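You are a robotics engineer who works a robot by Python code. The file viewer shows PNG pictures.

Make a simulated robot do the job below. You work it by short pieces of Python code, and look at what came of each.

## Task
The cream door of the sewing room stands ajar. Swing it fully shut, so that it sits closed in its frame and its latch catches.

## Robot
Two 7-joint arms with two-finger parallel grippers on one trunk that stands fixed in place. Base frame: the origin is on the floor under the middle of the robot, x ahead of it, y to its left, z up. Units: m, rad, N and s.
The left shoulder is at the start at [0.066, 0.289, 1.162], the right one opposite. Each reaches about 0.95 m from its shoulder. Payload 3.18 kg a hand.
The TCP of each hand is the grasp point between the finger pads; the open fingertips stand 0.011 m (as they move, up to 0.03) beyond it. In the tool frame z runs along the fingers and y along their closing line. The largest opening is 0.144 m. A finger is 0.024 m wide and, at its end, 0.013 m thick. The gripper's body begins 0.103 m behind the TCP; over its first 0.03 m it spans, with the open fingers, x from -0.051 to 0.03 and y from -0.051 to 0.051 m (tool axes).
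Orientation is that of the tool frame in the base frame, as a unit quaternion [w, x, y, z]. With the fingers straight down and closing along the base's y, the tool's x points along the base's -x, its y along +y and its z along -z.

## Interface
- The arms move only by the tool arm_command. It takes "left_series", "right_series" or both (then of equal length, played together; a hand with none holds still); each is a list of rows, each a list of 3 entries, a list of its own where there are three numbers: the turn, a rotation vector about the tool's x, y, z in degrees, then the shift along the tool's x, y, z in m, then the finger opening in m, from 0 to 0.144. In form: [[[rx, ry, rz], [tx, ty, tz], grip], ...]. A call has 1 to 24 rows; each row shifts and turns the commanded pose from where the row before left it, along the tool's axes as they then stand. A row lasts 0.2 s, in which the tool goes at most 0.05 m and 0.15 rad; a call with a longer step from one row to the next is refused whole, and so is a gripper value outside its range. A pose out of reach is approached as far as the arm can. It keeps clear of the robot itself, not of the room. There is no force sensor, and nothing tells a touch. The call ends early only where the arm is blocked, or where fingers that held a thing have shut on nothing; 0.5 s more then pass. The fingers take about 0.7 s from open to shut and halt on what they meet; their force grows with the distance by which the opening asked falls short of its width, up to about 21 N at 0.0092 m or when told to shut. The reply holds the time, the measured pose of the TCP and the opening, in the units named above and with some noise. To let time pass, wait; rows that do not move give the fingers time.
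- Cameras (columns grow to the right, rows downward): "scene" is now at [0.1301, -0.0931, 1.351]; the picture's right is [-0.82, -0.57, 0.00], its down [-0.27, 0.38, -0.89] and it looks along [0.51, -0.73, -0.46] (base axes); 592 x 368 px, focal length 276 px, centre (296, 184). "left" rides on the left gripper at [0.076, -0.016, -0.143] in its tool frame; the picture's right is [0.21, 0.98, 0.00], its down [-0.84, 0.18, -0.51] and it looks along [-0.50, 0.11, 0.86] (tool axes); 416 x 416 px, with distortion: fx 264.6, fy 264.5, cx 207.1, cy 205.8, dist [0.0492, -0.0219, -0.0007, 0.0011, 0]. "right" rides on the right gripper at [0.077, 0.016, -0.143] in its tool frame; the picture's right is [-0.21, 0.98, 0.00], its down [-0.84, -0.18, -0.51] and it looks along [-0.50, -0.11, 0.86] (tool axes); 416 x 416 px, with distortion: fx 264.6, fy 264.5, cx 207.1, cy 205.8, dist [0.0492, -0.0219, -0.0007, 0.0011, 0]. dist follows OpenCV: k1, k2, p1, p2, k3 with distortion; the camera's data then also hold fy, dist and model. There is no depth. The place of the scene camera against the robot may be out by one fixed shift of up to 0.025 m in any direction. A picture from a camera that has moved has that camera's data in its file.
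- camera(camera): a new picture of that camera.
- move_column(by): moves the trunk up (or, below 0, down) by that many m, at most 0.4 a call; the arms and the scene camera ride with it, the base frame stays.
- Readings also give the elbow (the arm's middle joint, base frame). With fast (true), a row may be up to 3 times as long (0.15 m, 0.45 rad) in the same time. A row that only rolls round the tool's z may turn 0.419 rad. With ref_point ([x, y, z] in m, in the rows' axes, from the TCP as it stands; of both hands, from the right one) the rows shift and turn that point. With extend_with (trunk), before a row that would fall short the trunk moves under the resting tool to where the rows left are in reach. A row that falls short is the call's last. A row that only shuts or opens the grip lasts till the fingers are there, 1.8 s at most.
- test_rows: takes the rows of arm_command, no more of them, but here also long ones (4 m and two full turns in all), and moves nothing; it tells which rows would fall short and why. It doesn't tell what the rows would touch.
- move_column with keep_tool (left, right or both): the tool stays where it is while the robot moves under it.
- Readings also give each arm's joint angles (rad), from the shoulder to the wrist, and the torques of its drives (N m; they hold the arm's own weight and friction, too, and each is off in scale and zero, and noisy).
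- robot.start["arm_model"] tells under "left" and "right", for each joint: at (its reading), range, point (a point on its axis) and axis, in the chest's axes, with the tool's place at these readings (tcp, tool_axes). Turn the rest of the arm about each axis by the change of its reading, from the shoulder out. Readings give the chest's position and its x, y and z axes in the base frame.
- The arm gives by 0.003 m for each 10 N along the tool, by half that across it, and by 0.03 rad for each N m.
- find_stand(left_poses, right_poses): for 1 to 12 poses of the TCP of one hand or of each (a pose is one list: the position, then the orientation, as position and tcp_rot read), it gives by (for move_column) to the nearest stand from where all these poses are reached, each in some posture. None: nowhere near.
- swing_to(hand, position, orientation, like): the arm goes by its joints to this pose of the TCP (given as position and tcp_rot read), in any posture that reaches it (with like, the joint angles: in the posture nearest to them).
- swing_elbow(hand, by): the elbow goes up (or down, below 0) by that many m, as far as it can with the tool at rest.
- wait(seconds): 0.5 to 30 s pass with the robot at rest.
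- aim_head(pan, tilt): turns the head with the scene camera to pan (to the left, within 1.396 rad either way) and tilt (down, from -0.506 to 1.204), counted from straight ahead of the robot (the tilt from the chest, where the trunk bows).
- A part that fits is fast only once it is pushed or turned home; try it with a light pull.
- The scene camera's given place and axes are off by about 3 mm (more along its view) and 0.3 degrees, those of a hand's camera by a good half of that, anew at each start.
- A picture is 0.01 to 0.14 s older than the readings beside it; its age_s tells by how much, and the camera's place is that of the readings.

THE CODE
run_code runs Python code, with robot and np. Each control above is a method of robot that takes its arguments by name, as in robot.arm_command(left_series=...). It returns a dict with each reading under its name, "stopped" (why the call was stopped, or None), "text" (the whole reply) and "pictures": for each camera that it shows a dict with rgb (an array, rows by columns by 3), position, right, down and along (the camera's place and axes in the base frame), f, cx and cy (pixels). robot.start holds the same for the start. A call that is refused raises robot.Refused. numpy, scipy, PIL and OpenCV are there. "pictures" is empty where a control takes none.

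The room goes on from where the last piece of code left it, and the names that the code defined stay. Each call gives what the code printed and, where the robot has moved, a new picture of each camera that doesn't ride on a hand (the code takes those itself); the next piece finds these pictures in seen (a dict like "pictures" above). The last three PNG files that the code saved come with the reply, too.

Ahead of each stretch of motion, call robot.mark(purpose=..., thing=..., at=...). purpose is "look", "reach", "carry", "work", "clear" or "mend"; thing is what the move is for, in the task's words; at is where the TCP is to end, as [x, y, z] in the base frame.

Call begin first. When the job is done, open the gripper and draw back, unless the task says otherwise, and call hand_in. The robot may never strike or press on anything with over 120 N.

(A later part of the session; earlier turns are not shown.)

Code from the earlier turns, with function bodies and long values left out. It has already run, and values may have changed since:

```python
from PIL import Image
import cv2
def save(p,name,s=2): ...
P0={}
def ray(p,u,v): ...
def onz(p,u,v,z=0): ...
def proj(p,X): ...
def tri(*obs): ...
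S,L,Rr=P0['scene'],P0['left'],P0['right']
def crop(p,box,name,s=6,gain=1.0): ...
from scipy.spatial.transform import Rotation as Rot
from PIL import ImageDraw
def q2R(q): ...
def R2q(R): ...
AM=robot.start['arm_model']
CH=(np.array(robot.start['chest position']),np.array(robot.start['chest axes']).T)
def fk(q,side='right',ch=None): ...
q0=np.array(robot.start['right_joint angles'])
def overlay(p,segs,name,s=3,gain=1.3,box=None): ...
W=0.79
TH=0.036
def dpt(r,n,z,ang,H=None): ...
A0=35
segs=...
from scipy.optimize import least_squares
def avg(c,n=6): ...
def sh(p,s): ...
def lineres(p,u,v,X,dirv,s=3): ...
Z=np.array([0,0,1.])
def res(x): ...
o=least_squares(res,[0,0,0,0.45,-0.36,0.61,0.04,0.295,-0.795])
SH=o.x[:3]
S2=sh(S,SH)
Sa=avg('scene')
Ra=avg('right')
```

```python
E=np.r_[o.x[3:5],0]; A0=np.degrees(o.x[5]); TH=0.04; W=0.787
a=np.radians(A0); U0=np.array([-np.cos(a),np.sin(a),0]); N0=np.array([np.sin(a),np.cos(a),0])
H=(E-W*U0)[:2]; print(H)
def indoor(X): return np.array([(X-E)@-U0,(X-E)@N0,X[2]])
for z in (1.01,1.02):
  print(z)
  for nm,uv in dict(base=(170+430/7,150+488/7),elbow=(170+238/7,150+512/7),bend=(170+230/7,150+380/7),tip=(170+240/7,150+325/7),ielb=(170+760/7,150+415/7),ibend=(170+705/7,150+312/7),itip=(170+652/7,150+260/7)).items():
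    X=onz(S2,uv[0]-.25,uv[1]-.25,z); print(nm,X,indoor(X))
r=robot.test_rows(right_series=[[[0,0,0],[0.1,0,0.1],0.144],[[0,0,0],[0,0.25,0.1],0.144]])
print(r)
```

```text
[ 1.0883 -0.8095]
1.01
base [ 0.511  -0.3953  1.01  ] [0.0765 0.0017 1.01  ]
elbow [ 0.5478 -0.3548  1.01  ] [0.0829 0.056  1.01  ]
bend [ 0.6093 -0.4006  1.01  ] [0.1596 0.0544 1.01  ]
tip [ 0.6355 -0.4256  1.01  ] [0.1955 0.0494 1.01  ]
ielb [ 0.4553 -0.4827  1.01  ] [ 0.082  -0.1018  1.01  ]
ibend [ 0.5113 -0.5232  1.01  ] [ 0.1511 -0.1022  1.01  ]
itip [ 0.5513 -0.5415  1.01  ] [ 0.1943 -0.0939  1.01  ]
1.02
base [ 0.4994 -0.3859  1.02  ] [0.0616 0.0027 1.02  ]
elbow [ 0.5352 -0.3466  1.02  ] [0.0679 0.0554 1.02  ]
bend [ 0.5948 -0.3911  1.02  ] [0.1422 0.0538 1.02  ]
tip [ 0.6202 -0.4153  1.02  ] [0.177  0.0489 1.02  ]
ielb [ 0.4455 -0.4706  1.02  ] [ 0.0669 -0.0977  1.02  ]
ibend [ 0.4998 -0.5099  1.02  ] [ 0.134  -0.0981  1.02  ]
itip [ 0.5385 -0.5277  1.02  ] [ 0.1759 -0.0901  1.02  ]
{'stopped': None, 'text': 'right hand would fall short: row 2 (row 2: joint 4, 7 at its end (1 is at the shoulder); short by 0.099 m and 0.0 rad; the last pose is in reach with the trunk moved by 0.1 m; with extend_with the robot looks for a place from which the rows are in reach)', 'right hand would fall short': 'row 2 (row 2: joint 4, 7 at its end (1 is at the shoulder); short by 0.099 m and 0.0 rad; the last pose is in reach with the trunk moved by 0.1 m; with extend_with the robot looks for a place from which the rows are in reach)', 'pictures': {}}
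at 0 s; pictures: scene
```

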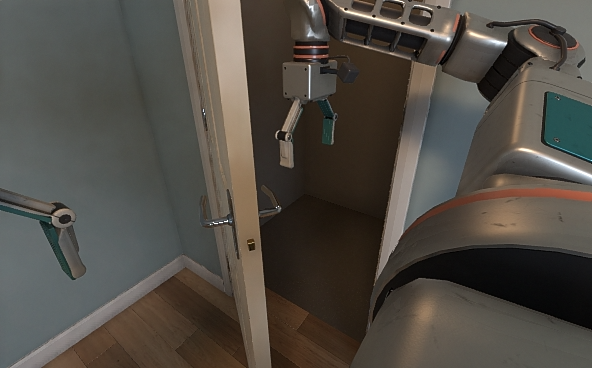

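```python
RNG=np.array(AM['right']['range'])
_m={s:dict(p=np.array(AM[s]['point']),a=np.array(AM[s]['axis'])/np.linalg.norm(AM[s]['axis'],axis=1)[:,None],at=np.array(AM[s]['at']),tcp=np.array(AM[s]['tcp']),T=Rot.from_matrix(np.array(AM[s]['tool_axes']).T).as_matrix()) for s in AM}
for s in _m:
    _m[s]['K']=[np.array([[0,-a[2],a[1]],[a[2],0,-a[0]],[-a[1],a[0],0]]) for a in _m[s]['a']]
    _m[s]['K2']=[K@K for K in _m[s]['K']]
CH=(CH[0],Rot.from_matrix(CH[1]).as_matrix())
I3=np.eye(3)
def fk(q,side='right',ch=None):
    c,C=ch or CH; m=_m[side]; R=C.copy(); t=c.copy(); pts=np.zeros((7,3));axs=np.zeros((7,3))
    for i in range(7):
        p=m['p'][i]; pts[i]=R@p+t; axs[i]=R@m['a'][i]; d=q[i]-m['at'][i]
        Ri=I3+np.sin(d)*m['K'][i]+(1-np.cos(d))*m['K2'][i]
        t=t+R@(p-Ri@p); R=R@Ri
    return R@m['tcp']+t,R@m['T'],pts,axs
def handsph(g,side='right'):
    h=g/2; ext=0.02*(1-(g/0.144)**2)
    s=[]
    for sy in(-1,1):
        s+=[(0,sy*(h+0.006),0.0+ext,0.013),(0,sy*(h+0.007),-0.02+ext,0.014),(0,sy*(h+0.014),-0.048+ext,0.018),(0,sy*(h*0.5+0.02),-0.075+ext/2,0.018)]
        s+=[(-0.022,sy*0.022,-0.13,0.042),(0.003,sy*0.022,-0.13,0.042),(-0.022,sy*0.022,-0.155,0.042),(0.003,sy*0.022,-0.155,0.042)]
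    s+=[(0.085,0.016 if side=='right' else -0.016,-0.155,0.032),(0,0,-0.2,0.042),(0,0,-0.25,0.058)]
    return np.array(s)
def spheres(q,g,side='right',ch=None):
    t,T,p,a=fk(q,side,ch); h=handsph(g,side)
    c=[h[:,:3]@T.T+t]; r=[h[:,3]]
    f=np.linspace(0.15,0.85,6)[:,None]; c.append(p[4]+(p[5]-p[4])*(f*1.3-0.3)); r.append(np.full(6,0.055))
    f=np.linspace(0.4,1,5)[:,None]; c.append(p[1]+(p[3]-p[1])*f); r.append(np.full(5,0.075))
    return np.vstack(c),np.concatenate(r)
NH=len(handsph(0))
def boxd(P,lo,hi):
    d=np.maximum(lo-P,P-hi); return np.linalg.norm(np.maximum(d,0),axis=1)+np.minimum(d.max(1),0)
def segd(P,A,B):
    A=np.array(A);B=np.array(B);t=np.clip((P-A)@(B-A)/((B-A)@(B-A)),0,1);return np.linalg.norm(P-A-t[:,None]*(B-A),axis=1)
def daxes(ang):
    a=np.radians(ang); return np.array([-np.cos(a),np.sin(a),0]),np.array([np.sin(a),np.cos(a),0])
ZL=1.02
qL=np.array(robot.start['left_joint angles'])
LS=spheres(qL,0.144,'left')
def clear(q,g,ang,ch=None,LS_=None,vec=False):
    c,r=spheres(q,g,'right',ch); u,n=daxes(ang); D=c-np.r_[H,0]; P=np.c_[D@u,D@n,c[:,2]]
    out={}
    out['door']=boxd(P,np.array([0,-TH,0]),np.array([W+0.003,0,2.1]))-r
    out['bolt']=segd(P,[W,-0.02,1.005],[W+0.008,-0.02,1.005])-r-0.01
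    out['ih']=np.minimum(segd(P,[W-.065,-TH,ZL],[W-.065,-TH-.056,ZL]),segd(P,[W-.065,-TH-.056,ZL],[W-.18,-TH-.056,ZL]))-r-0.01
    out['oh']=np.minimum(segd(P,[W-.065,0,ZL],[W-.065,.056,ZL]),segd(P,[W-.065,.056,ZL],[W-.18,.056,ZL]))-r-0.01
    out['wall']=boxd(c,np.array([-2,-0.96,0]),np.array([0.305,-0.787,3]))-r
    lc,lr=LS_ or LS
    out['left']=(np.linalg.norm(c[:,None]-lc[None],axis=2)-lr[None]).min(1)-r
    cc=(ch or CH)[0]
    b=np.minimum(boxd(c-cc,np.array([-0.12,-0.13,-0.6]),np.array([0.10,0.13,0.04]))-0.04,segd(c-cc,[0.02,0,0.1],[0.02,0,0.22])-0.12)-r
    out['body']=b[:-3]
    return out if vec else {k:round(float(v.min()),3) for k,v in out.items()}
def jac(q,ch=None):
    t,T,p,a=fk(q,'right',ch); return t,T,np.vstack([np.cross(a,t-p).T,a.T])
def ik(pos,R,q,ch=None,it=60):
    q=np.array(q,float)
    for _ in range(it):
        t,T,J=jac(q,ch); e=np.r_[pos-t,Rot.from_matrix(R@T.T).as_rotvec()]
        if np.linalg.norm(e)<1e-4: break
        dq=J.T@np.linalg.solve(J@J.T+1e-4*np.eye(6),e)
        hit=((q+dq<RNG[:,0]+0.03)&(dq<0))|((q+dq>RNG[:,1]-0.03)&(dq>0))
        if hit.any():
            J=J*np.where(hit,0.1,1); dq=np.where(hit,0.1,1)*(J.T@np.linalg.solve(J@J.T+1e-4*np.eye(6),e))
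        dq*=min(1,0.4/np.abs(dq).max()); q=np.clip(q+dq,RNG[:,0]+0.03,RNG[:,1]-0.03)
    return q,np.linalg.norm(e)
def graspR(ang,pitch,yaw,flip):
    u,n=daxes(ang); p=np.radians(pitch)
    z=-n*np.cos(p)-Z*np.sin(p); x=u*flip; y=np.cross(z,x)
    R=np.c_[x,y,z]
    return R@Rot.from_rotvec([0,-flip*np.radians(yaw),0]).as_matrix()  # yaw>0: fingers lean toward the hinge
rs=np.random.RandomState(0)
import time;t0=time.time()
for flip in(1,-1):
 for pitch in(0,25,50,70):
  for yaw in(0,20,40):
    R=graspR(A0,pitch,yaw,flip); pos=dpt(W-0.115,0.056,ZL,A0); best=None
    for k in range(25):
        q,e=ik(pos,R,rs.uniform(RNG[:,0],RNG[:,1])*0.8,it=40)
        if e<1e-3:
            c=clear(q,0.02,A0,vec=True); sc=min(c['door'][NH-3:].min(),c['body'].min())
            if best is None or sc>best[0]: best=(sc,q)
    if best: print(flip,pitch,yaw,round(best[0],3),np.round(best[1],2),np.round(fk(best[1])[2][3],2),clear(best[1],0.02,A0))
    else: print(flip,pitch,yaw,None)
print(time.time()-t0)
```

```text
1 0 0 None
1 0 20 0.014 [ 0.82 -0.21 -0.16  1.2   0.09  2.79  1.47] [ 0.33 -0.21  0.92] {'door': 0.025, 'bolt': 0.112, 'ih': 0.074, 'oh': -0.007, 'wall': 0.454, 'left': 0.149, 'body': 0.014}
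1 0 40 0.046 [ 0.69  0.06 -0.54  1.59  0.44  2.8   1.32] [ 0.3  -0.29  0.88] {'door': 0.028, 'bolt': 0.096, 'ih': 0.081, 'oh': -0.007, 'wall': 0.418, 'left': 0.121, 'body': 0.046}
1 25 0 None
1 25 20 0.003 [ 0.89 -0.31 -0.    1.38  0.22  2.83  1.51] [ 0.34 -0.18  0.95] {'door': 0.02, 'bolt': 0.111, 'ih': 0.069, 'oh': -0.007, 'wall': 0.457, 'left': 0.09, 'body': 0.003}
1 25 40 0.03 [ 0.72 -0.07 -0.35  1.72 -0.1  -2.81  0.83] [ 0.31 -0.25  0.89] {'door': 0.023, 'bolt': 0.101, 'ih': 0.076, 'oh': -0.007, 'wall': 0.437, 'left': 0.065, 'body': 0.03}
1 50 0 -0.055 [ 2.16  0.34 -2.41  1.24 -1.99  2.35 -2.83] [ 0.38 -0.39  1.31] {'door': -0.055, 'bolt': 0.103, 'ih': 0.064, 'oh': -0.007, 'wall': 0.329, 'left': 0.146, 'body': 0.09}
1 50 20 -0.044 [ 2.31  0.32 -2.49  1.59  2.5  -2.01  2.03] [ 0.36 -0.39  1.36] {'door': -0.044, 'bolt': 0.11, 'ih': 0.069, 'oh': -0.007, 'wall': 0.33, 'left': 0.103, 'body': 0.089}
1 50 40 0.015 [ 0.74 -0.19 -0.16  1.89 -0.02 -2.73  0.89] [ 0.31 -0.22  0.9 ] {'door': 0.021, 'bolt': 0.101, 'ih': 0.074, 'oh': -0.007, 'wall': 0.452, 'left': 0.031, 'body': 0.015}
1 70 0 -0.064 [ 2.3   0.55 -2.38  1.45 -1.71  1.95 -2.56] [ 0.34 -0.46  1.34] {'door': -0.064, 'bolt': 0.104, 'ih': 0.067, 'oh': -0.007, 'wall': 0.253, 'left': 0.143, 'body': 0.115}
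1 70 20 -0.063 [ 2.03  0.75 -1.87  1.77 -2.51  2.31 -2.5 ] [ 0.33 -0.52  1.26] {'door': -0.063, 'bolt': 0.104, 'ih': 0.07, 'oh': -0.007, 'wall': 0.197, 'left': 0.111, 'body': 0.136}
1 70 40 0.003 [ 0.76 -0.27  0.01  2.04  0.09 -2.68  0.93] [ 0.31 -0.19  0.91] {'door': 0.023, 'bolt': 0.094, 'ih': 0.063, 'oh': -0.007, 'wall': 0.46, 'left': 0.035, 'body': 0.003}
-1 0 0 None
-1 0 20 0.016 [ 0.82 -0.19 -0.18  1.2  -0.54 -2.83 -2.32] [ 0.33 -0.21  0.92] {'door': 0.025, 'bolt': 0.112, 'ih': 0.074, 'oh': -0.007, 'wall': 0.453, 'left': 0.149, 'body': 0.016}
-1 0 40 0.047 [ 0.7   0.06 -0.54  1.59  0.42  2.82 -1.85] [ 0.3  -0.3   0.88] {'door': 0.028, 'bolt': 0.095, 'ih': 0.081, 'oh': -0.007, 'wall': 0.416, 'left': 0.121, 'body': 0.047}
-1 25 0 None
-1 25 20 0.003 [ 0.89 -0.31 -0.    1.38  0.22  2.83 -1.63] [ 0.34 -0.18  0.95] {'door': 0.02, 'bolt': 0.111, 'ih': 0.069, 'oh': -0.007, 'wall': 0.457, 'left': 0.09, 'body': 0.003}
-1 25 40 0.03 [ 0.72 -0.07 -0.36  1.72 -0.08 -2.83 -2.29] [ 0.31 -0.25  0.89] {'door': 0.023, 'bolt': 0.1, 'ih': 0.075, 'oh': -0.007, 'wall': 0.437, 'left': 0.065, 'body': 0.03}
-1 50 0 -0.052 [ 2.18  0.32 -2.45  1.24 -1.94  2.32  0.32] [ 0.38 -0.39  1.32] {'door': -0.052, 'bolt': 0.103, 'ih': 0.064, 'oh': -0.007, 'wall': 0.333, 'left': 0.163, 'body': 0.089}
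-1 50 20 -0.059 [ 2.05  0.52 -2.05  1.59 -2.68  2.61  0.33] [ 0.37 -0.45  1.28] {'door': -0.059, 'bolt': 0.11, 'ih': 0.069, 'oh': -0.007, 'wall': 0.272, 'left': 0.11, 'body': 0.111}
-1 50 40 0.019 [ 0.75 -0.16 -0.18  1.89  0.7   2.83 -1.54] [ 0.31 -0.23  0.9 ] {'door': 0.021, 'bolt': 0.097, 'ih': 0.074, 'oh': -0.007, 'wall': 0.448, 'left': 0.032, 'body': 0.019}
-1 70 0 -0.06 [ 2.37  0.47 -2.53  1.45  2.75 -1.83 -1.41] [ 0.33 -0.44  1.36] {'door': -0.06, 'bolt': 0.104, 'ih': 0.067, 'oh': -0.007, 'wall': 0.273, 'left': 0.193, 'body': 0.109}
-1 70 20 -0.062 [ 1.97  0.76 -1.79  1.77  2.35 -2.39 -0.75] [ 0.34 -0.52  1.25] {'door': -0.062, 'bolt': 0.104, 'ih': 0.07, 'oh': -0.007, 'wall': 0.195, 'left': 0.114, 'body': 0.137}
-1 70 40 -0.001 [ 0.76 -0.3   0.02  2.04  0.02 -2.62 -2.27] [ 0.31 -0.18  0.91] {'door': 0.023, 'bolt': 0.082, 'ih': 0.063, 'oh': -0.007, 'wall': 0.46, 'left': 0.032, 'body': -0.001}
3.4986929893493652
at 0 s; pictures: none, as the robot has not moved
```

```python
def swivel_set(pos,R,q,n=60,step=0.05):
    q,e=ik(pos,R,q)
    if e>1e-3: return []
    out=[q]
    for sgn in(1,-1):
        qq=q.copy();prev=None;L_=[]
        for k in range(n):
            v=np.linalg.svd(jac(qq)[2])[2][-1]
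            if prev is None: v=v*sgn*np.sign(v[1])
            elif v@prev<0: v=-v
            prev=v; q2=qq+step*v
            if (q2<RNG[:,0]+0.03).any() or (q2>RNG[:,1]-0.03).any(): break
            qq,e=ik(pos,R,q2)
            if e>1e-3: break
            L_.append(qq)
        out=out+L_ if sgn==1 else L_[::-1]+out
    return out
qs=np.array([0.69,0.06,-0.54,1.59,0.44,2.7,1.32])
G=0.097
for yaw in(45,50,55,60):
  for back in(0,0.06):
    R=graspR(A0,0,yaw,1); pos=dpt(W-G,0.056,ZL,A0)-back*R[:,2]
    ss=swivel_set(pos,R,qs)
    print(yaw,back,pos,len(ss))
    for q in ss[::-1][::6][:4]: print('   ',np.round(q,2),np.round(fk(q)[2][3],2),clear(q,0.06,A0))
```

```text
45 0 [ 0.5592 -0.363   1.02  ] 29
    [ 0.65  0.09 -0.6   1.72  0.46  2.8   1.28] [ 0.28 -0.31  0.87] {'door': 0.031, 'bolt': 0.099, 'ih': 0.079, 'oh': 0.013, 'wall': 0.406, 'left': 0.097, 'body': 0.05}
    [ 0.61  0.04 -0.53  1.72  0.58  2.6   1.44] [ 0.27 -0.29  0.86] {'door': 0.031, 'bolt': 0.099, 'ih': 0.079, 'oh': 0.013, 'wall': 0.423, 'left': 0.097, 'body': 0.043}
    [ 0.57 -0.04 -0.45  1.72  0.66  2.39  1.6 ] [ 0.26 -0.26  0.85] {'door': 0.031, 'bolt': 0.099, 'ih': 0.079, 'oh': 0.013, 'wall': 0.434, 'left': 0.097, 'body': 0.03}
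    [ 0.52 -0.15 -0.35  1.72  0.7   2.18  1.74] [ 0.25 -0.23  0.85] {'door': 0.031, 'bolt': 0.099, 'ih': 0.079, 'oh': 0.013, 'wall': 0.448, 'left': 0.097, 'body': 0.01}
45 0.06 [ 0.5493 -0.3038  1.02  ] 23
    [ 0.63 -0.06 -0.62  1.66  0.31  2.81  1.25] [ 0.28 -0.25  0.87] {'door': 0.074, 'bolt': 0.104, 'ih': 0.109, 'oh': 0.024, 'wall': 0.438, 'left': 0.101, 'body': 0.027}
    [ 0.6  -0.11 -0.56  1.66  0.43  2.62  1.43] [ 0.27 -0.23  0.86] {'door': 0.074, 'bolt': 0.104, 'ih': 0.109, 'oh': 0.024, 'wall': 0.445, 'left': 0.101, 'body': 0.017}
    [ 0.55 -0.18 -0.48  1.66  0.51  2.41  1.59] [ 0.25 -0.21  0.86] {'door': 0.074, 'bolt': 0.104, 'ih': 0.109, 'oh': 0.024, 'wall': 0.455, 'left': 0.101, 'body': 0.001}
    [ 0.51 -0.28 -0.38  1.66  0.55  2.21  1.75] [ 0.24 -0.18  0.86] {'door': 0.074, 'bolt': 0.104, 'ih': 0.109, 'oh': 0.024, 'wall': 0.468, 'left': 0.101, 'body': -0.018}
50 0 [ 0.5592 -0.363   1.02  ] 32
    [ 0.64  0.16 -0.66  1.8   0.54  2.8   1.27] [ 0.28 -0.33  0.87] {'door': 0.032, 'bolt': 0.088, 'ih': 0.08, 'oh': 0.013, 'wall': 0.383, 'left': 0.085, 'body': 0.059}
    [ 0.6   0.1  -0.59  1.8   0.66  2.6   1.43] [ 0.27 -0.31  0.86] {'door': 0.032, 'bolt': 0.088, 'ih': 0.08, 'oh': 0.013, 'wall': 0.402, 'left': 0.085, 'body': 0.052}
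    [ 0.55  0.02 -0.51  1.8   0.74  2.39  1.58] [ 0.26 -0.28  0.85] {'door': 0.032, 'bolt': 0.088, 'ih': 0.08, 'oh': 0.013, 'wall': 0.425, 'left': 0.085, 'body': 0.041}
    [ 0.5  -0.08 -0.41  1.8   0.79  2.18  1.72] [ 0.24 -0.25  0.84] {'door': 0.032, 'bolt': 0.088, 'ih': 0.08, 'oh': 0.013, 'wall': 0.439, 'left': 0.085, 'body': 0.022}
50 0.06 [ 0.5442 -0.3049  1.02  ] 26
    [ 0.61  0.01 -0.68  1.76  0.38  2.8   1.24] [ 0.27 -0.27  0.86] {'door': 0.071, 'bolt': 0.101, 'ih': 0.106, 'oh': 0.023, 'wall': 0.429, 'left': 0.089, 'body': 0.037}
    [ 0.57 -0.04 -0.62  1.76  0.5   2.61  1.41] [ 0.26 -0.26  0.85] {'door': 0.071, 'bolt': 0.101, 'ih': 0.106, 'oh': 0.023, 'wall': 0.436, 'left': 0.089, 'body': 0.028}
    [ 0.52 -0.12 -0.54  1.76  0.59  2.4   1.57] [ 0.24 -0.23  0.85] {'door': 0.071, 'bolt': 0.101, 'ih': 0.106, 'oh': 0.023, 'wall': 0.446, 'left': 0.089, 'body': 0.012}
    [ 0.47 -0.22 -0.45  1.76  0.64  2.19  1.72] [ 0.23 -0.2   0.85] {'door': 0.071, 'bolt': 0.101, 'ih': 0.106, 'oh': 0.023, 'wall': 0.459, 'left': 0.089, 'body': -0.007}
55 0 [ 0.5592 -0.363   1.02  ] 35
    [ 0.63  0.23 -0.71  1.88  0.62  2.81  1.28] [ 0.28 -0.35  0.87] {'door': 0.034, 'bolt': 0.077, 'ih': 0.081, 'oh': 0.013, 'wall': 0.36, 'left': 0.075, 'body': 0.069}
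    [ 0.59  0.17 -0.64  1.88  0.74  2.6   1.43] [ 0.26 -0.33  0.86] {'door': 0.034, 'bolt': 0.077, 'ih': 0.081, 'oh': 0.013, 'wall': 0.378, 'left': 0.075, 'body': 0.061}
    [ 0.53  0.09 -0.56  1.88  0.83  2.39  1.58] [ 0.25 -0.31  0.85] {'door': 0.034, 'bolt': 0.077, 'ih': 0.081, 'oh': 0.013, 'wall': 0.405, 'left': 0.075, 'body': 0.051}
    [ 0.47 -0.01 -0.46  1.88  0.88  2.17  1.7 ] [ 0.23 -0.27  0.84] {'door': 0.034, 'bolt': 0.077, 'ih': 0.081, 'oh': 0.013, 'wall': 0.429, 'left': 0.075, 'body': 0.035}
55 0.06 [ 0.5392 -0.3064  1.02  ] 30
    [ 0.6   0.08 -0.74  1.86  0.43  2.83  1.2 ] [ 0.27 -0.3   0.86] {'door': 0.068, 'bolt': 0.097, 'ih': 0.103, 'oh': 0.021, 'wall': 0.414, 'left': 0.078, 'body': 0.047}
    [ 0.56  0.03 -0.69  1.86  0.56  2.63  1.37] [ 0.26 -0.28  0.85] {'door': 0.068, 'bolt': 0.097, 'ih': 0.103, 'oh': 0.021, 'wall': 0.425, 'left': 0.078, 'body': 0.041}
    [ 0.5  -0.04 -0.61  1.86  0.66  2.42  1.52] [ 0.24 -0.26  0.84] {'door': 0.068, 'bolt': 0.097, 'ih': 0.103, 'oh': 0.021, 'wall': 0.435, 'left': 0.078, 'body': 0.027}
    [ 0.44 -0.13 -0.53  1.86  0.72  2.21  1.67] [ 0.22 -0.23  0.84] {'door': 0.068, 'bolt': 0.097, 'ih': 0.103, 'oh': 0.021, 'wall': 0.448, 'left': 0.078, 'body': 0.009}
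60 0 [ 0.5592 -0.363   1.02  ] 38
    [ 0.63  0.3  -0.76  1.96  0.7   2.81  1.29] [ 0.27 -0.38  0.87] {'door': 0.035, 'bolt': 0.065, 'ih': 0.083, 'oh': 0.013, 'wall': 0.336, 'left': 0.069, 'body': 0.078}
    [ 0.58  0.25 -0.7   1.96  0.82  2.61  1.44] [ 0.26 -0.36  0.86] {'door': 0.035, 'bolt': 0.065, 'ih': 0.083, 'oh': 0.013, 'wall': 0.353, 'left': 0.069, 'body': 0.071}
    [ 0.52  0.17 -0.61  1.96  0.91  2.39  1.57] [ 0.25 -0.33  0.85] {'door': 0.035, 'bolt': 0.065, 'ih': 0.083, 'oh': 0.013, 'wall': 0.379, 'left': 0.069, 'body': 0.061}
    [ 0.46  0.07 -0.51  1.96  0.97  2.18  1.69] [ 0.23 -0.3   0.83] {'door': 0.035, 'bolt': 0.065, 'ih': 0.083, 'oh': 0.013, 'wall': 0.414, 'left': 0.069, 'body': 0.047}
60 0.06 [ 0.5344 -0.3084  1.02  ] 34
    [ 0.59  0.15 -0.79  1.96  0.5   2.83  1.2 ] [ 0.26 -0.32  0.85] {'door': 0.065, 'bolt': 0.093, 'ih': 0.1, 'oh': 0.019, 'wall': 0.391, 'left': 0.07, 'body': 0.056}
    [ 0.54  0.1  -0.74  1.96  0.63  2.63  1.36] [ 0.25 -0.31  0.85] {'door': 0.065, 'bolt': 0.093, 'ih': 0.1, 'oh': 0.019, 'wall': 0.406, 'left': 0.07, 'body': 0.05}
    [ 0.48  0.03 -0.67  1.96  0.73  2.42  1.51] [ 0.23 -0.28  0.84] {'door': 0.065, 'bolt': 0.093, 'ih': 0.1, 'oh': 0.019, 'wall': 0.425, 'left': 0.07, 'body': 0.04}
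    [ 0.42 -0.06 -0.58  1.96  0.8   2.21  1.65] [ 0.21 -0.25  0.83] {'door': 0.065, 'bolt': 0.093, 'ih': 0.1, 'oh': 0.019, 'wall': 0.438, 'left': 0.07, 'body': 0.022}
at 0 s; pictures: none, as the robot has not moved
```

```python
from scipy.special import comb
Rpre=graspR(A0,0,52,1); Ppre=dpt(W-G,0.056,ZL,A0)-0.06*Rpre[:,2]+np.array([-0.015,0,0])
ss=swivel_set(Ppre,Rpre,qs); qpre=min(ss,key=lambda q:abs(q[5]-2.6)); print(Ppre,qpre,clear(qpre,0.06,A0))
NB=5
def bez(C,s):
    n=len(C)-1; B=np.array([comb(n,k)*s**k*(1-s)**(n-k) for k in range(n+1)]).T; return B@C
sg=np.linspace(0,1,25)
gof=lambda s:0.144+(0.06-0.144)*min(1,s/0.35)
def tres(x):
    C=np.vstack([q0,x.reshape(-1,7),qpre]); Q=bez(C,sg); r=[np.diff(Q,axis=0).ravel()*0.5,np.diff(Q,2,axis=0).ravel()*3]
    F=[fk(q) for q in Q]; Pp=np.array([f[0] for f in F]); TT=np.array([f[1].ravel() for f in F])
    r+= [np.diff(Pp,axis=0).ravel()*5,np.diff(Pp,2,axis=0).ravel()*15,np.diff(TT,axis=0).ravel()*0.6]
    for q,s in zip(Q,sg):
        c=clear(q,gof(s),A0,vec=True)
        for k,m in dict(door=0.06,bolt=0.055,ih=0.055,oh=0.045 if s<0.9 else 0.02,wall=0.06,left=0.06,body=0.04).items():
            r.append(np.maximum(0,m-c[k])*10)
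        r.append(np.maximum(0,q-(RNG[:,1]-0.2))*3); r.append(np.maximum(0,RNG[:,0]+0.2-q)*3)
    return np.concatenate(r)
x0=np.array([q0+(qpre-q0)*k/NB for k in range(1,NB)]); x0[:,3]+=0.5; x0[:,0]-=0.3
t0=time.time(); ot=least_squares(tres,x0.ravel(),max_nfev=40); print(time.time()-t0,ot.cost)
C=np.vstack([q0,ot.x.reshape(-1,7),qpre]); Q=bez(C,sg)
for q,s in zip(Q,sg):
    t,T,p,a=fk(q); print(round(s,2),np.round(q,2),np.round(t,3),np.round(T[:,2],2),'el',np.round(p[3],2),list(clear(q,gof(s),A0).values()))
```

```text
[ 0.5272 -0.3055  1.02  ] [ 0.5255 -0.0223 -0.6448  1.8506  0.5117  2.5866  1.3889] {'door': 0.061, 'bolt': 0.086, 'ih': 0.097, 'oh': 0.02, 'wall': 0.433, 'left': 0.079, 'body': 0.03}
11.29053282737732 0.7160890592083922
0.0 [ 0.01  1.93  0.4   1.78 -1.96  2.26  2.67] [ 0.419 -0.544  1.137] [-0.  0. -1.] el [ 0.1  -0.63  1.3 ] [0.045, 0.142, 0.097, 0.139, 0.086, 0.293, 0.178]
0.04 [ 0.05  1.93  0.28  1.73 -1.78  2.25  2.61] [ 0.401 -0.53   1.123] [-0.09  0.17 -0.98] el [ 0.1  -0.63  1.3 ] [0.053, 0.137, 0.099, 0.143, 0.085, 0.293, 0.179]
0.08 [ 0.09  1.94  0.15  1.7  -1.61  2.24  2.55] [ 0.384 -0.515  1.111] [-0.18  0.33 -0.93] el [ 0.1  -0.63  1.3 ] [0.06, 0.134, 0.103, 0.147, 0.084, 0.294, 0.179]
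0.12 [ 0.11  1.94  0.02  1.68 -1.44  2.22  2.5 ] [ 0.367 -0.499  1.099] [-0.25  0.48 -0.84] el [ 0.09 -0.63  1.29] [0.066, 0.131, 0.101, 0.153, 0.083, 0.294, 0.18]
0.17 [ 0.12  1.93 -0.11  1.68 -1.28  2.21  2.44] [ 0.352 -0.483  1.087] [-0.3   0.63 -0.72] el [ 0.09 -0.63  1.29] [0.071, 0.128, 0.095, 0.157, 0.077, 0.29, 0.18]
0.21 [ 0.13  1.91 -0.24  1.68 -1.13  2.2   2.39] [ 0.338 -0.467  1.076] [-0.33  0.75 -0.57] el [ 0.09 -0.63  1.28] [0.077, 0.126, 0.098, 0.161, 0.069, 0.288, 0.182]
0.25 [ 0.14  1.88 -0.37  1.7  -0.99  2.19  2.33] [ 0.326 -0.451  1.064] [-0.34  0.86 -0.39] el [ 0.09 -0.64  1.26] [0.082, 0.122, 0.084, 0.164, 0.063, 0.286, 0.184]
0.29 [ 0.14  1.83 -0.5   1.72 -0.85  2.18  2.28] [ 0.316 -0.435  1.053] [-0.31  0.93 -0.19] el [ 0.09 -0.65  1.24] [0.086, 0.118, 0.068, 0.154, 0.058, 0.282, 0.186]
0.33 [ 0.15  1.76 -0.62  1.75 -0.73  2.17  2.23] [ 0.309 -0.418  1.043] [-0.26  0.96  0.03] el [ 0.09 -0.65  1.21] [0.088, 0.114, 0.053, 0.146, 0.056, 0.278, 0.188]
0.38 [ 0.15  1.68 -0.73  1.78 -0.61  2.17  2.18] [ 0.304 -0.4    1.033] [-0.19  0.95  0.24] el [ 0.09 -0.65  1.18] [0.088, 0.107, 0.049, 0.141, 0.058, 0.272, 0.189]
0.42 [ 0.16  1.58 -0.84  1.81 -0.5   2.16  2.13] [ 0.303 -0.383  1.025] [-0.11  0.89  0.45] el [ 0.09 -0.65  1.14] [0.085, 0.097, 0.06, 0.141, 0.058, 0.266, 0.189]
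0.46 [ 0.16  1.47 -0.93  1.85 -0.39  2.17  2.07] [ 0.304 -0.364  1.017] [-0.02  0.78  0.62] el [ 0.09 -0.65  1.1 ] [0.079, 0.086, 0.081, 0.146, 0.063, 0.259, 0.187]
0.5 [ 0.17  1.34 -1.01  1.88 -0.3   2.17  2.02] [ 0.308 -0.346  1.011] [0.07 0.63 0.77] el [ 0.09 -0.64  1.06] [0.064, 0.076, 0.108, 0.143, 0.074, 0.247, 0.178]
0.54 [ 0.19  1.21 -1.08  1.91 -0.21  2.18  1.97] [ 0.315 -0.328  1.007] [0.15 0.46 0.87] el [ 0.1  -0.62  1.01] [0.055, 0.069, 0.118, 0.141, 0.091, 0.227, 0.168]
0.58 [ 0.2   1.08 -1.13  1.93 -0.13  2.19  1.92] [ 0.325 -0.31   1.004] [0.22 0.28 0.93] el [ 0.1  -0.6   0.97] [0.059, 0.065, 0.127, 0.14, 0.115, 0.207, 0.153]
0.62 [ 0.22  0.94 -1.16  1.95 -0.05  2.21  1.87] [ 0.337 -0.292  1.003] [0.29 0.09 0.95] el [ 0.11 -0.57  0.93] [0.07, 0.059, 0.132, 0.133, 0.145, 0.187, 0.12]
0.67 [ 0.24  0.8  -1.18  1.96  0.02  2.24  1.82] [ 0.352 -0.277  1.004] [ 0.34 -0.1   0.94] el [ 0.12 -0.53  0.89] [0.069, 0.055, 0.13, 0.127, 0.181, 0.168, 0.074]
0.71 [ 0.26  0.67 -1.17  1.97  0.09  2.27  1.77] [ 0.37  -0.264  1.006] [ 0.38 -0.27  0.89] el [ 0.13 -0.49  0.86] [0.063, 0.053, 0.129, 0.121, 0.219, 0.15, 0.047]
0.75 [ 0.28  0.54 -1.15  1.96  0.15  2.3   1.72] [ 0.39  -0.255  1.009] [ 0.41 -0.42  0.81] el [ 0.14 -0.45  0.84] [0.058, 0.055, 0.128, 0.111, 0.259, 0.137, 0.043]
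0.79 [ 0.31  0.42 -1.11  1.95  0.21  2.34  1.67] [ 0.412 -0.251  1.012] [ 0.42 -0.56  0.71] el [ 0.16 -0.41  0.83] [0.055, 0.057, 0.125, 0.098, 0.299, 0.129, 0.043]
0.83 [ 0.34  0.31 -1.04  1.93  0.28  2.39  1.62] [ 0.436 -0.252  1.016] [ 0.42 -0.68  0.6 ] el [ 0.17 -0.38  0.82] [0.054, 0.061, 0.121, 0.082, 0.336, 0.118, 0.049]
0.88 [ 0.38  0.21 -0.97  1.91  0.34  2.43  1.57] [ 0.46  -0.259  1.018] [ 0.4  -0.79  0.47] el [ 0.19 -0.34  0.82] [0.056, 0.065, 0.115, 0.064, 0.371, 0.117, 0.057]
0.92 [ 0.42  0.13 -0.87  1.89  0.39  2.48  1.51] [ 0.484 -0.271  1.019] [ 0.37 -0.87  0.33] el [ 0.21 -0.31  0.82] [0.059, 0.07, 0.108, 0.046, 0.401, 0.105, 0.052]
0.96 [ 0.47  0.05 -0.76  1.87  0.45  2.53  1.45] [ 0.507 -0.287  1.019] [ 0.33 -0.93  0.17] el [ 0.23 -0.29  0.83] [0.061, 0.077, 0.101, 0.03, 0.424, 0.09, 0.041]
1.0 [ 0.53 -0.02 -0.64  1.85  0.51  2.59  1.39] [ 0.527 -0.305  1.02 ] [ 0.28 -0.96  0.  ] el [ 0.25 -0.26  0.84] [0.061, 0.086, 0.097, 0.02, 0.433, 0.079, 0.03]
at 0 s; pictures: none, as the robot has not moved
```

```python
def solve_path(qend,pitch,yaw,flip,mid=None,nf=25):
    def f(x):
        pit,yw=x[-2:]*57.3
        C=np.vstack([q0,x[:-2].reshape(-1,7)]); Q=bez(C,sg); r=[np.diff(Q,axis=0).ravel()*0.4,np.diff(Q,2,axis=0).ravel()*2]
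        F=[fk(q) for q in Q]; Pp=np.array([f[0] for f in F]); TT=np.array([f[1].ravel() for f in F])
        r+= [np.diff(Pp,axis=0).ravel()*5,np.diff(Pp,2,axis=0).ravel()*12,np.diff(TT,axis=0).ravel()*1.0]
        R=graspR(A0,pit,yw,flip); P=dpt(W-G,0.056,ZL,A0)-0.055*R[:,2]
        r+=[(F[-1][0]-P)*50,(F[-1][1]-R).ravel()*10,[max(0,yw-55)*0.1,max(0,-10-pit)*0.1,max(0,pit-70)*0.1]]
        for q,s in zip(Q,sg):
            c=clear(q,gof(s),A0,vec=True)
            for k,m in dict(door=0.05,bolt=0.045,ih=0.045,oh=0.04 if s<0.9 else 0.015,wall=0.06,left=0.05,body=0.035).items():
                r.append(np.maximum(0,m-c[k])*10)
            r.append(np.maximum(0,q-(RNG[:,1]-0.15))*3); r.append(np.maximum(0,RNG[:,0]+0.15-q)*3)
        return np.concatenate(r)
    x0=np.array([q0+(qend-q0)*k/NB for k in range(1,NB+1)])
    if mid is not None: x0[:-1]+=mid
    o=least_squares(f,np.r_[x0.ravel(),pitch/57.3,yaw/57.3],max_nfev=nf)
    C=np.vstack([q0,o.x[:-2].reshape(-1,7)]); return o.cost,C,o.x[-2:]*57.3
def stats(C):
    Q=bez(C,np.linspace(0,1,50));F=[fk(q) for q in Q]
    return round(sum(np.linalg.norm(a[0]-b[0]) for a,b in zip(F,F[1:])),3),round(np.degrees(sum(Rot.from_matrix(a[1].T@b[1]).magnitude() for a,b in zip(F,F[1:]))))
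def show(C,n=13):
    for s in np.linspace(0,1,n):
        q=bez(C,np.array([s]))[0];t,T,p,a=fk(q); print(round(s,2),np.round(q,2),np.round(t,3),np.round(T[:,2],2),'el',np.round(p[3],2),list(clear(q,gof(s),A0).values()))
print('first',stats(C)); C_first=C.copy()
qneg,_=ik(Ppre,Rpre,[0.53,-0.02,-0.64,1.85,-0.4,-2.6,0.6]);print(qneg,_)
sols=[]
t0=time.time()
for qe,mid in[(qneg,[-0.3,0,0,0.4,0,0,0]),(qneg,[-0.6,-0.5,0,-0.4,0,0,0]),(qpre,[-0.6,-0.5,0,-0.4,0,-1.5,0])]:
    s_=solve_path(qe,0,52,1,np.array(mid)); sols.append(s_); print(s_[0],s_[2],stats(s_[1]),time.time()-t0); show(s_[1])
```

```text
first (np.float64(0.556), 271)
[ 0.5509  0.0104 -0.6792  1.8507 -0.3968 -2.7006  0.4503] 6.223834567502713e-05
1.3372775112545416 [10.7607 55.9124] (np.float64(0.787), 217) 8.312066555023193
0.0 [ 0.01  1.93  0.4   1.78 -1.96  2.26  2.67] [ 0.419 -0.544  1.137] [-0.  0. -1.] el [ 0.1  -0.63  1.3 ] [0.045, 0.142, 0.097, 0.139, 0.086, 0.293, 0.178]
0.08 [-0.17  1.55  0.67  1.99 -2.09  2.21  2.56] [ 0.418 -0.507  1.057] [ 0.13  0.17 -0.98] el [ 0.09 -0.65  1.17] [0.047, 0.075, 0.044, 0.097, 0.058, 0.291, 0.189]
0.17 [-0.4   1.2   0.85  2.16 -2.07  1.99  2.41] [ 0.4   -0.479  0.977] [ 0.28  0.36 -0.89] el [ 0.03 -0.64  1.05] [0.051, 0.064, 0.055, 0.114, 0.075, 0.315, 0.183]
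0.25 [-0.64  0.91  0.91  2.27 -1.98  1.68  2.21] [ 0.368 -0.453  0.91 ] [ 0.4   0.48 -0.78] el [-0.05 -0.59  1.  ] [0.069, 0.112, 0.063, 0.154, 0.119, 0.347, 0.165]
0.33 [-0.83  0.72  0.84  2.34 -1.84  1.32  1.97] [ 0.341 -0.418  0.861] [ 0.52  0.55 -0.65] el [-0.12 -0.55  0.98] [0.058, 0.138, 0.107, 0.183, 0.163, 0.364, 0.146]
0.42 [-0.94  0.6   0.66  2.37 -1.69  0.95  1.68] [ 0.331 -0.373  0.831] [ 0.65  0.58 -0.5 ] el [-0.17 -0.51  0.99] [0.042, 0.152, 0.153, 0.204, 0.202, 0.372, 0.132]
0.5 [-0.95  0.54  0.39  2.37 -1.53  0.55  1.37] [ 0.343 -0.325  0.817] [ 0.78  0.53 -0.33] el [-0.18 -0.49  0.98] [0.047, 0.155, 0.19, 0.208, 0.226, 0.363, 0.122]
0.58 [-0.85  0.5   0.09  2.37 -1.35  0.12  1.07] [ 0.374 -0.287  0.817] [ 0.91  0.38 -0.18] el [-0.17 -0.47  0.95] [0.047, 0.146, 0.198, 0.2, 0.245, 0.335, 0.115]
0.67 [-0.65  0.46 -0.2   2.35 -1.16 -0.36  0.79] [ 0.421 -0.266  0.832] [ 0.99  0.15 -0.08] el [-0.13 -0.45  0.9 ] [0.047, 0.129, 0.184, 0.172, 0.266, 0.293, 0.077]
0.75 [-0.37  0.39 -0.44  2.33 -0.96 -0.88  0.57] [ 0.474 -0.265  0.862] [ 0.99 -0.13 -0.04] el [-0.06 -0.42  0.84] [0.045, 0.104, 0.158, 0.126, 0.297, 0.238, 0.03]
0.83 [-0.04  0.27 -0.59  2.28 -0.74 -1.45  0.43] [ 0.52  -0.278  0.908] [ 0.9  -0.43 -0.06] el [ 0.05 -0.37  0.81] [0.058, 0.084, 0.128, 0.069, 0.341, 0.17, 0.03]
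0.92 [ 0.28  0.12 -0.65  2.16 -0.54 -2.03  0.39] [ 0.544 -0.296  0.968] [ 0.7  -0.71 -0.1 ] el [ 0.17 -0.32  0.81] [0.073, 0.084, 0.104, 0.013, 0.396, 0.096, 0.054]
1.0 [ 0.55 -0.02 -0.62  1.93 -0.4  -2.58  0.45] [ 0.54  -0.312  1.025] [ 0.36 -0.93 -0.1 ] el [ 0.26 -0.27  0.85] [0.058, 0.101, 0.095, 0.019, 0.432, 0.045, 0.032]
1.2132222045722563 [13.5453 55.2605] (np.float64(0.949), 167) 17.478318691253662
0.0 [ 0.01  1.93  0.4   1.78 -1.96  2.26  2.67] [ 0.419 -0.544  1.137] [-0.  0. -1.] el [ 0.1  -0.63  1.3 ] [0.045, 0.142, 0.097, 0.139, 0.086, 0.293, 0.178]
0.08 [ 0.17  2.04 -0.05  1.88 -1.53  1.78  2.66] [ 0.407 -0.525  1.062] [-0.03  0.13 -0.99] el [ 0.08 -0.62  1.33] [0.057, 0.092, 0.045, 0.11, 0.097, 0.303, 0.175]
0.17 [ 0.22  2.13 -0.41  2.01 -1.18  1.3   2.58] [ 0.383 -0.504  0.978] [ 0.01  0.28 -0.96] el [ 0.07 -0.61  1.35] [0.071, 0.083, 0.053, 0.122, 0.107, 0.326, 0.172]
0.25 [ 0.18  2.14 -0.68  2.13 -0.88  0.82  2.42] [ 0.361 -0.477  0.899] [ 0.13  0.41 -0.9 ] el [ 0.07 -0.61  1.34] [0.074, 0.102, 0.042, 0.131, 0.105, 0.343, 0.172]
0.33 [ 0.1   2.05 -0.85  2.24 -0.63  0.35  2.22] [ 0.348 -0.441  0.827] [ 0.29  0.46 -0.84] el [ 0.08 -0.62  1.31] [0.072, 0.112, 0.087, 0.157, 0.088, 0.348, 0.178]
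0.42 [ 0.    1.85 -0.93  2.32 -0.42 -0.11  1.98] [ 0.341 -0.396  0.765] [ 0.44  0.43 -0.78] el [ 0.09 -0.65  1.23] [0.057, 0.141, 0.142, 0.199, 0.065, 0.361, 0.186]
0.5 [-0.07  1.56 -0.94  2.37 -0.25 -0.56  1.74] [ 0.345 -0.342  0.721] [ 0.58  0.35 -0.73] el [ 0.08 -0.65  1.13] [0.042, 0.172, 0.195, 0.23, 0.059, 0.367, 0.18]
0.58 [-0.11  1.21 -0.9   2.39 -0.13 -1.    1.5 ] [ 0.369 -0.291  0.705] [ 0.71  0.2  -0.68] el [ 0.06 -0.62  1.01] [0.047, 0.181, 0.233, 0.245, 0.091, 0.348, 0.117]
0.67 [-0.09  0.85 -0.84  2.36 -0.06 -1.43  1.27] [ 0.412 -0.26   0.721] [ 0.79 -0.02 -0.62] el [ 0.04 -0.55  0.9 ] [0.045, 0.175, 0.239, 0.236, 0.166, 0.299, 0.045]
0.75 [ 0.    0.51 -0.77  2.31 -0.04 -1.83  1.07] [ 0.461 -0.255  0.763] [ 0.79 -0.28 -0.55] el [ 0.06 -0.45  0.83] [0.049, 0.154, 0.22, 0.202, 0.264, 0.231, 0.032]
0.83 [ 0.15  0.24 -0.71  2.21 -0.07 -2.2   0.89] [ 0.5   -0.268  0.831] [ 0.7  -0.54 -0.47] el [ 0.12 -0.36  0.81] [0.058, 0.129, 0.173, 0.138, 0.356, 0.154, 0.04]
0.92 [ 0.36  0.06 -0.67  2.09 -0.15 -2.51  0.74] [ 0.526 -0.288  0.923] [ 0.55 -0.77 -0.33] el [ 0.19 -0.29  0.82] [0.064, 0.086, 0.115, 0.053, 0.418, 0.083, 0.045]
1.0 [ 0.59  0.   -0.63  1.92 -0.25 -2.72  0.6 ] [ 0.54  -0.311  1.026] [ 0.35 -0.93 -0.13] el [ 0.27 -0.27  0.86] [0.056, 0.1, 0.093, 0.018, 0.43, 0.039, 0.036]
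1.1702344986744455 [-10.4846  55.0873] (np.float64(0.554), 262) 25.19823431968689
0.0 [ 0.01  1.93  0.4   1.78 -1.96  2.26  2.67] [ 0.419 -0.544  1.137] [-0.  0. -1.] el [ 0.1  -0.63  1.3 ] [0.045, 0.142, 0.097, 0.139, 0.086, 0.293, 0.178]
0.08 [-0.05  1.71  0.47  1.74 -1.82  2.33  2.63] [ 0.401 -0.508  1.101] [-0.07  0.38 -0.92] el [ 0.1  -0.65  1.22] [0.048, 0.12, 0.091, 0.129, 0.064, 0.29, 0.187]
0.17 [-0.15  1.51  0.52  1.71 -1.62  2.31  2.62] [ 0.38  -0.472  1.069] [-0.13  0.7  -0.7 ] el [ 0.09 -0.65  1.15] [0.046, 0.102, 0.055, 0.127, 0.056, 0.282, 0.189]
0.25 [-0.25  1.31  0.51  1.72 -1.39  2.24  2.62] [ 0.358 -0.441  1.041] [-0.16  0.91 -0.38] el [ 0.07 -0.65  1.08] [0.055, 0.089, 0.064, 0.131, 0.058, 0.278, 0.186]
0.33 [-0.33  1.13  0.41  1.74 -1.14  2.14  2.6 ] [ 0.337 -0.41   1.015] [-0.13  0.99 -0.  ] el [ 0.04 -0.62  1.02] [0.068, 0.081, 0.043, 0.137, 0.074, 0.274, 0.177]
0.42 [-0.37  0.96  0.24  1.76 -0.89  2.02  2.55] [ 0.325 -0.377  0.995] [-0.05  0.92  0.38] el [ 0.01 -0.59  0.96] [0.075, 0.079, 0.059, 0.139, 0.116, 0.267, 0.164]
0.5 [-0.36  0.8   0.01  1.79 -0.64  1.91  2.48] [ 0.325 -0.343  0.982] [0.08 0.71 0.7 ] el [-0.01 -0.55  0.92] [0.056, 0.072, 0.107, 0.142, 0.162, 0.254, 0.148]
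0.58 [-0.3   0.64 -0.23  1.82 -0.39  1.84  2.37] [ 0.337 -0.309  0.976] [0.2  0.39 0.9 ] el [-0.01 -0.5   0.87] [0.043, 0.063, 0.129, 0.139, 0.211, 0.219, 0.128]
0.67 [-0.19  0.49 -0.46  1.82 -0.16  1.82  2.24] [ 0.362 -0.28   0.977] [0.29 0.04 0.96] el [ 0.01 -0.45  0.84] [0.064, 0.053, 0.129, 0.127, 0.265, 0.184, 0.107]
0.75 [-0.05  0.33 -0.64  1.82  0.06  1.86  2.09] [ 0.398 -0.26   0.985] [ 0.35 -0.29  0.89] el [ 0.05 -0.39  0.81] [0.05, 0.048, 0.122, 0.109, 0.32, 0.154, 0.053]
0.83 [ 0.11  0.19 -0.72  1.8   0.27  1.96  1.92] [ 0.445 -0.258  0.997] [ 0.37 -0.58  0.73] el [ 0.1  -0.34  0.8 ] [0.043, 0.052, 0.111, 0.077, 0.373, 0.143, 0.033]
0.92 [ 0.29  0.07 -0.72  1.8   0.48  2.11  1.73] [ 0.495 -0.277  1.007] [ 0.36 -0.81  0.46] el [ 0.16 -0.3   0.81] [0.053, 0.068, 0.099, 0.038, 0.416, 0.139, 0.043]
1.0 [ 0.46 -0.01 -0.62  1.83  0.69  2.29  1.53] [ 0.54  -0.311  1.014] [ 0.34 -0.93  0.11] el [ 0.22 -0.27  0.83] [0.058, 0.092, 0.095, 0.019, 0.431, 0.102, 0.032]
at 0 s; pictures: none, as the robot has not moved
```

```python
G=0.09
Rpre=graspR(A0,0,50,1); Ppre=dpt(W-G,0.056,ZL,A0)-0.055*Rpre[:,2]+np.array([-0.012,0,0])
ss=swivel_set(Ppre,Rpre,qs); qpre=min(ss,key=lambda q:abs(q[5]-2.62)); print(Ppre,qpre,clear(qpre,0.06,A0))
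def tres(x):
    C=np.vstack([q0,x.reshape(-1,7),qpre]); Q=bez(C,sg); r=[np.diff(Q,axis=0).ravel()*0.4,np.diff(Q,2,axis=0).ravel()*2]
    F=[fk(q) for q in Q]; Pp=np.array([f[0] for f in F]); TT=np.array([f[1].ravel() for f in F])
    r+= [np.diff(Pp,axis=0).ravel()*5,np.diff(Pp,2,axis=0).ravel()*15,np.diff(TT,axis=0).ravel()*1.0,np.diff(TT,2,axis=0).ravel()*2]
    for q,s in zip(Q,sg):
        c=clear(q,gof(s),A0,vec=True)
        for k,m in dict(door=0.055,bolt=0.05,ih=0.05,oh=0.04 if s<0.9 else 0.02,wall=0.058,left=0.06,body=0.04).items():
            r.append(np.maximum(0,m-c[k])*12)
        r.append(np.maximum(0,q-(RNG[:,1]-0.2))*3); r.append(np.maximum(0,RNG[:,0]+0.2-q)*3)
    return np.concatenate(r)
ot=least_squares(tres,(0.5*C_first+0.5*sols[2][1])[1:-1].ravel(),max_nfev=40)
C=np.vstack([q0,ot.x.reshape(-1,7),qpre]); print(stats(C)); show(C)
def rows_from(p0,R0,poses):
    rows=[];p,R=np.array(p0),R0
    for P_,R_,g in poses:
        rows.append([np.degrees(Rot.from_matrix(R.T@R_).as_rotvec()).round(4).tolist(),(R.T@(P_-p)).round(5).tolist(),round(float(g),4)]); p,R=P_,R_
    return rows
sf=np.linspace(0,1,400); F=[fk(q) for q in bez(C,sf)]
cum=np.r_[0,np.cumsum([max(Rot.from_matrix(a[1].T@b[1]).magnitude()/0.145,np.linalg.norm(a[0]-b[0])/0.04) for a,b in zip(F,F[1:])])]
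n=int(np.ceil(cum[-1])); print(n)
sk=np.interp(np.linspace(0,cum[-1],n+1)[1:],cum,sf); QK=bez(C,sk)
poses=[(*fk(q)[:2],gof(s)) for q,s in zip(QK,sk)]
rows=rows_from(robot.start['right_position'],q2R(robot.start['right_tcp_rot']),poses)
print(robot.test_rows(right_series=rows[:24])['text'])
sub=poses[::-2][::-1]
print(robot.test_rows(right_series=rows_from(robot.start['right_position'],q2R(robot.start['right_tcp_rot']),sub))['text'])
for k in range(0,n,2):
    ss=swivel_set(poses[k][0],poses[k][1],QK[k],n=25)
    cs=[clear(q,poses[k][2],A0) for q in ss]
    print(k,len(ss),{kk:min(c[kk] for c in cs) for kk in cs[0]},np.round(fk(ss[0])[2][3],2),np.round(fk(ss[-1])[2][3],2))
```

```text
[ 0.5278 -0.3057  1.02  ] [ 0.5387 -0.0363 -0.6327  1.8178  0.4637  2.6223  1.3651] {'door': 0.061, 'bolt': 0.086, 'ih': 0.097, 'oh': 0.02, 'wall': 0.435, 'left': 0.081, 'body': 0.028}
(np.float64(0.523), 270)
0.0 [ 0.01  1.93  0.4   1.78 -1.96  2.26  2.67] [ 0.419 -0.544  1.137] [-0.  0. -1.] el [ 0.1  -0.63  1.3 ] [0.045, 0.142, 0.097, 0.139, 0.086, 0.293, 0.178]
0.08 [ 0.14  1.94  0.1   1.68 -1.53  2.16  2.62] [ 0.393 -0.515  1.117] [-0.12  0.38 -0.92] el [ 0.09 -0.63  1.3 ] [0.057, 0.138, 0.105, 0.145, 0.084, 0.297, 0.179]
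0.17 [ 0.21  1.95 -0.2   1.67 -1.14  2.07  2.55] [ 0.369 -0.483  1.098] [-0.18  0.68 -0.71] el [ 0.08 -0.63  1.29] [0.055, 0.13, 0.082, 0.148, 0.074, 0.284, 0.18]
0.25 [ 0.25  1.92 -0.49  1.71 -0.81  2.02  2.45] [ 0.349 -0.45   1.077] [-0.18  0.9  -0.39] el [ 0.07 -0.64  1.27] [0.058, 0.115, 0.087, 0.148, 0.058, 0.276, 0.183]
0.33 [ 0.27  1.83 -0.74  1.78 -0.54  1.99  2.33] [ 0.333 -0.416  1.056] [-0.11  0.99 -0.01] el [ 0.07 -0.65  1.24] [0.064, 0.098, 0.06, 0.146, 0.057, 0.267, 0.187]
0.42 [ 0.28  1.67 -0.95  1.87 -0.32  1.98  2.18] [ 0.325 -0.381  1.037] [0.01 0.93 0.37] el [ 0.08 -0.65  1.18] [0.067, 0.088, 0.049, 0.136, 0.058, 0.253, 0.189]
0.5 [ 0.28  1.46 -1.11  1.94 -0.15  2.01  2.03] [ 0.325 -0.345  1.023] [0.14 0.72 0.68] el [ 0.09 -0.65  1.1 ] [0.063, 0.068, 0.085, 0.131, 0.064, 0.232, 0.187]
0.58 [ 0.28  1.21 -1.21  1.99 -0.02  2.06  1.88] [ 0.336 -0.31   1.016] [0.27 0.41 0.87] el [ 0.11 -0.62  1.01] [0.051, 0.055, 0.116, 0.13, 0.093, 0.196, 0.165]
0.67 [ 0.29  0.92 -1.23  2.    0.09  2.14  1.75] [ 0.358 -0.279  1.014] [0.36 0.05 0.93] el [ 0.13 -0.56  0.93] [0.065, 0.054, 0.127, 0.123, 0.15, 0.159, 0.102]
0.75 [ 0.31  0.63 -1.18  1.98  0.19  2.23  1.65] [ 0.392 -0.258  1.018] [ 0.41 -0.31  0.86] el [ 0.15 -0.48  0.86] [0.055, 0.051, 0.123, 0.108, 0.231, 0.13, 0.053]
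0.83 [ 0.35  0.36 -1.06  1.93  0.28  2.35  1.56] [ 0.436 -0.254  1.022] [ 0.41 -0.63  0.66] el [ 0.18 -0.39  0.83] [0.05, 0.056, 0.115, 0.079, 0.319, 0.115, 0.059]
0.92 [ 0.42  0.13 -0.87  1.87  0.37  2.48  1.47] [ 0.484 -0.271  1.023] [ 0.35 -0.86  0.36] el [ 0.21 -0.31  0.83] [0.057, 0.068, 0.105, 0.044, 0.398, 0.107, 0.053]
1.0 [ 0.54 -0.04 -0.63  1.82  0.46  2.62  1.37] [ 0.528 -0.306  1.02 ] [ 0.25 -0.97  0.  ] el [ 0.25 -0.26  0.85] [0.061, 0.086, 0.097, 0.02, 0.435, 0.081, 0.028]
33
every row is in reach
right hand would fall short: row 15 (row 15: the arm would meet the robot's body; short by 0.006 m and 0.052 rad; another posture of the arm reaches the last pose; with extend_with the robot looks for a place from which the rows are in reach)
0 51 {'door': 0.05, 'bolt': 0.141, 'ih': 0.1, 'oh': 0.141, 'wall': 0.068, 'left': 0.295, 'body': 0.147} [ 0.13 -0.64  1.23] [ 0.09 -0.52  1.44]
2 51 {'door': 0.057, 'bolt': 0.138, 'ih': 0.106, 'oh': 0.146, 'wall': 0.064, 'left': 0.295, 'body': 0.142} [ 0.11 -0.65  1.21] [ 0.12 -0.51  1.45]
4 49 {'door': 0.055, 'bolt': 0.132, 'ih': 0.086, 'oh': 0.148, 'wall': 0.057, 'left': 0.287, 'body': 0.143} [ 0.1  -0.65  1.18] [ 0.14 -0.51  1.44]
6 50 {'door': 0.056, 'bolt': 0.123, 'ih': 0.082, 'oh': 0.148, 'wall': 0.05, 'left': 0.279, 'body': 0.142} [ 0.07 -0.65  1.18] [ 0.18 -0.52  1.42]
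8 51 {'door': 0.06, 'bolt': 0.109, 'ih': 0.084, 'oh': 0.148, 'wall': 0.049, 'left': 0.274, 'body': 0.148} [ 0.05 -0.65  1.18] [ 0.2  -0.54  1.39]
10 51 {'door': 0.064, 'bolt': 0.098, 'ih': 0.061, 'oh': 0.146, 'wall': 0.051, 'left': 0.267, 'body': 0.159} [ 0.04 -0.65  1.17] [ 0.2  -0.57  1.35]
12 51 {'door': 0.067, 'bolt': 0.093, 'ih': 0.047, 'oh': 0.139, 'wall': 0.057, 'left': 0.258, 'body': 0.173} [ 0.05 -0.65  1.16] [ 0.19 -0.61  1.28]
14 51 {'door': 0.067, 'bolt': 0.081, 'ih': 0.058, 'oh': 0.134, 'wall': 0.058, 'left': 0.248, 'body': 0.188} [ 0.08 -0.65  1.14] [ 0.12 -0.65  1.18]
16 51 {'door': 0.063, 'bolt': 0.067, 'ih': 0.089, 'oh': 0.131, 'wall': 0.064, 'left': 0.229, 'body': 0.18} [ 0.03 -0.63  1.03] [ 0.12 -0.65  1.11]
18 51 {'door': 0.05, 'bolt': 0.056, 'ih': 0.112, 'oh': 0.13, 'wall': 0.083, 'left': 0.203, 'body': 0.162} [ 0.01 -0.59  0.95] [ 0.17 -0.63  1.07]
20 51 {'door': 0.061, 'bolt': 0.053, 'ih': 0.124, 'oh': 0.128, 'wall': 0.116, 'left': 0.176, 'body': 0.138} [-0.   -0.53  0.89] [ 0.21 -0.59  1.01]
22 51 {'door': 0.062, 'bolt': 0.052, 'ih': 0.126, 'oh': 0.12, 'wall': 0.164, 'left': 0.15, 'body': 0.079} [ 0.   -0.45  0.84] [ 0.23 -0.54  0.96]
24 47 {'door': 0.054, 'bolt': 0.051, 'ih': 0.123, 'oh': 0.107, 'wall': 0.221, 'left': 0.129, 'body': 0.026} [ 0.02 -0.37  0.81] [ 0.23 -0.49  0.91]
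26 43 {'door': 0.05, 'bolt': 0.054, 'ih': 0.117, 'oh': 0.086, 'wall': 0.279, 'left': 0.119, 'body': -0.018} [ 0.04 -0.29  0.8 ] [ 0.23 -0.43  0.87]
28 39 {'door': 0.052, 'bolt': 0.062, 'ih': 0.11, 'oh': 0.059, 'wall': 0.339, 'left': 0.115, 'body': -0.054} [ 0.08 -0.22  0.8 ] [ 0.23 -0.37  0.85]
30 35 {'door': 0.059, 'bolt': 0.072, 'ih': 0.102, 'oh': 0.035, 'wall': 0.394, 'left': 0.099, 'body': -0.038} [ 0.12 -0.16  0.83] [ 0.24 -0.32  0.84]
32 27 {'door': 0.061, 'bolt': 0.086, 'ih': 0.097, 'oh': 0.02, 'wall': 0.429, 'left': 0.081, 'body': -0.033} [ 0.19 -0.15  0.85] [ 0.26 -0.27  0.85]
at 0 s; pictures: scene
```

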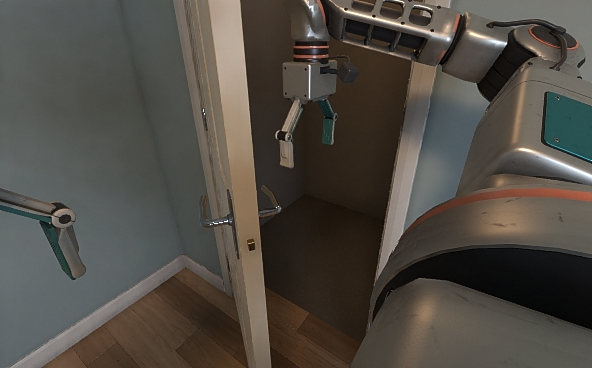

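```python
p_s=np.array(robot.start['right_position']);R_s=q2R(robot.start['right_tcp_rot'])
def T_(ps,p=None,R=None):
    try: return robot.test_rows(right_series=rows_from(p_s if p is None else p,R_s if R is None else R,ps))['text']
    except robot.Refused as e: return 'REF '+str(e)
from scipy.spatial.transform import Slerp
def interp(a,b,n):
    sl=Slerp([0,1],Rot.from_matrix([a[1],b[1]]))
    return [(a[0]+(b[0]-a[0])*t,sl(t).as_matrix(),a[2]+(b[2]-a[2])*t) for t in np.arange(1,n+1)/n]
base=poses[2:24:3]
t0=time.time()
for pitch in(0,-30):
  for yaw in(50,60,70,80):
    R=graspR(A0,pitch,yaw,1); Pg=dpt(W-G,0.056,ZL,A0); Pp=Pg-0.05*R[:,2]
    print(pitch,yaw,T_(base+interp(base[-1],(Pp,R,0.06),8)+[(Pg,R,0.06)])[:190],round(time.time()-t0,1))
    print('    ',robot.find_stand(right_poses=[list(Pp)+R2q(R),list(Pg)+R2q(R)])['text'])
```

```text
0 50 right hand would fall short: row 13 (row 13: the arm would meet the robot's body; short by 0.006 m and 0.035 rad; another posture of the arm reaches the last pose; with extend_with the robot 0.8
     by: 0.0
0 60 right hand would fall short: row 14 (row 14: the arm would meet the robot's body; short by 0.005 m and 0.035 rad; another posture of the arm reaches the last pose; with extend_with the robot 1.6
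     by: 0.0
0 70 right hand would fall short: row 16 (row 16: the arm would meet the robot's body; short by 0.02 m and 0.14 rad; another posture of the arm reaches the last pose; with extend_with the robot l 2.5
     by: 0.0
0 80 every row is in reach 2.9
     by: 0.0
-30 50 right hand would fall short: row 15 (row 15: the arm would meet the robot's body; short by 0.01 m and 0.07 rad; another posture of the arm reaches the last pose; with extend_with the robot l 3.7
     by: 0.0
-30 60 right hand would fall short: row 16 (row 16: the arm would meet the robot's body; short by 0.018 m and 0.105 rad; another posture of the arm reaches the last pose; with extend_with the robot 4.4
     by: 0.0
-30 70 right hand would fall short: row 16 (row 16: the arm would meet the robot's body; short by 0.008 m and 0.052 rad; another posture of the arm reaches the last pose; with extend_with the robot 5.1
     by: 0.0
-30 80 every row is in reach 5.9
     by: 0.0
at 0 s; pictures: scene
```

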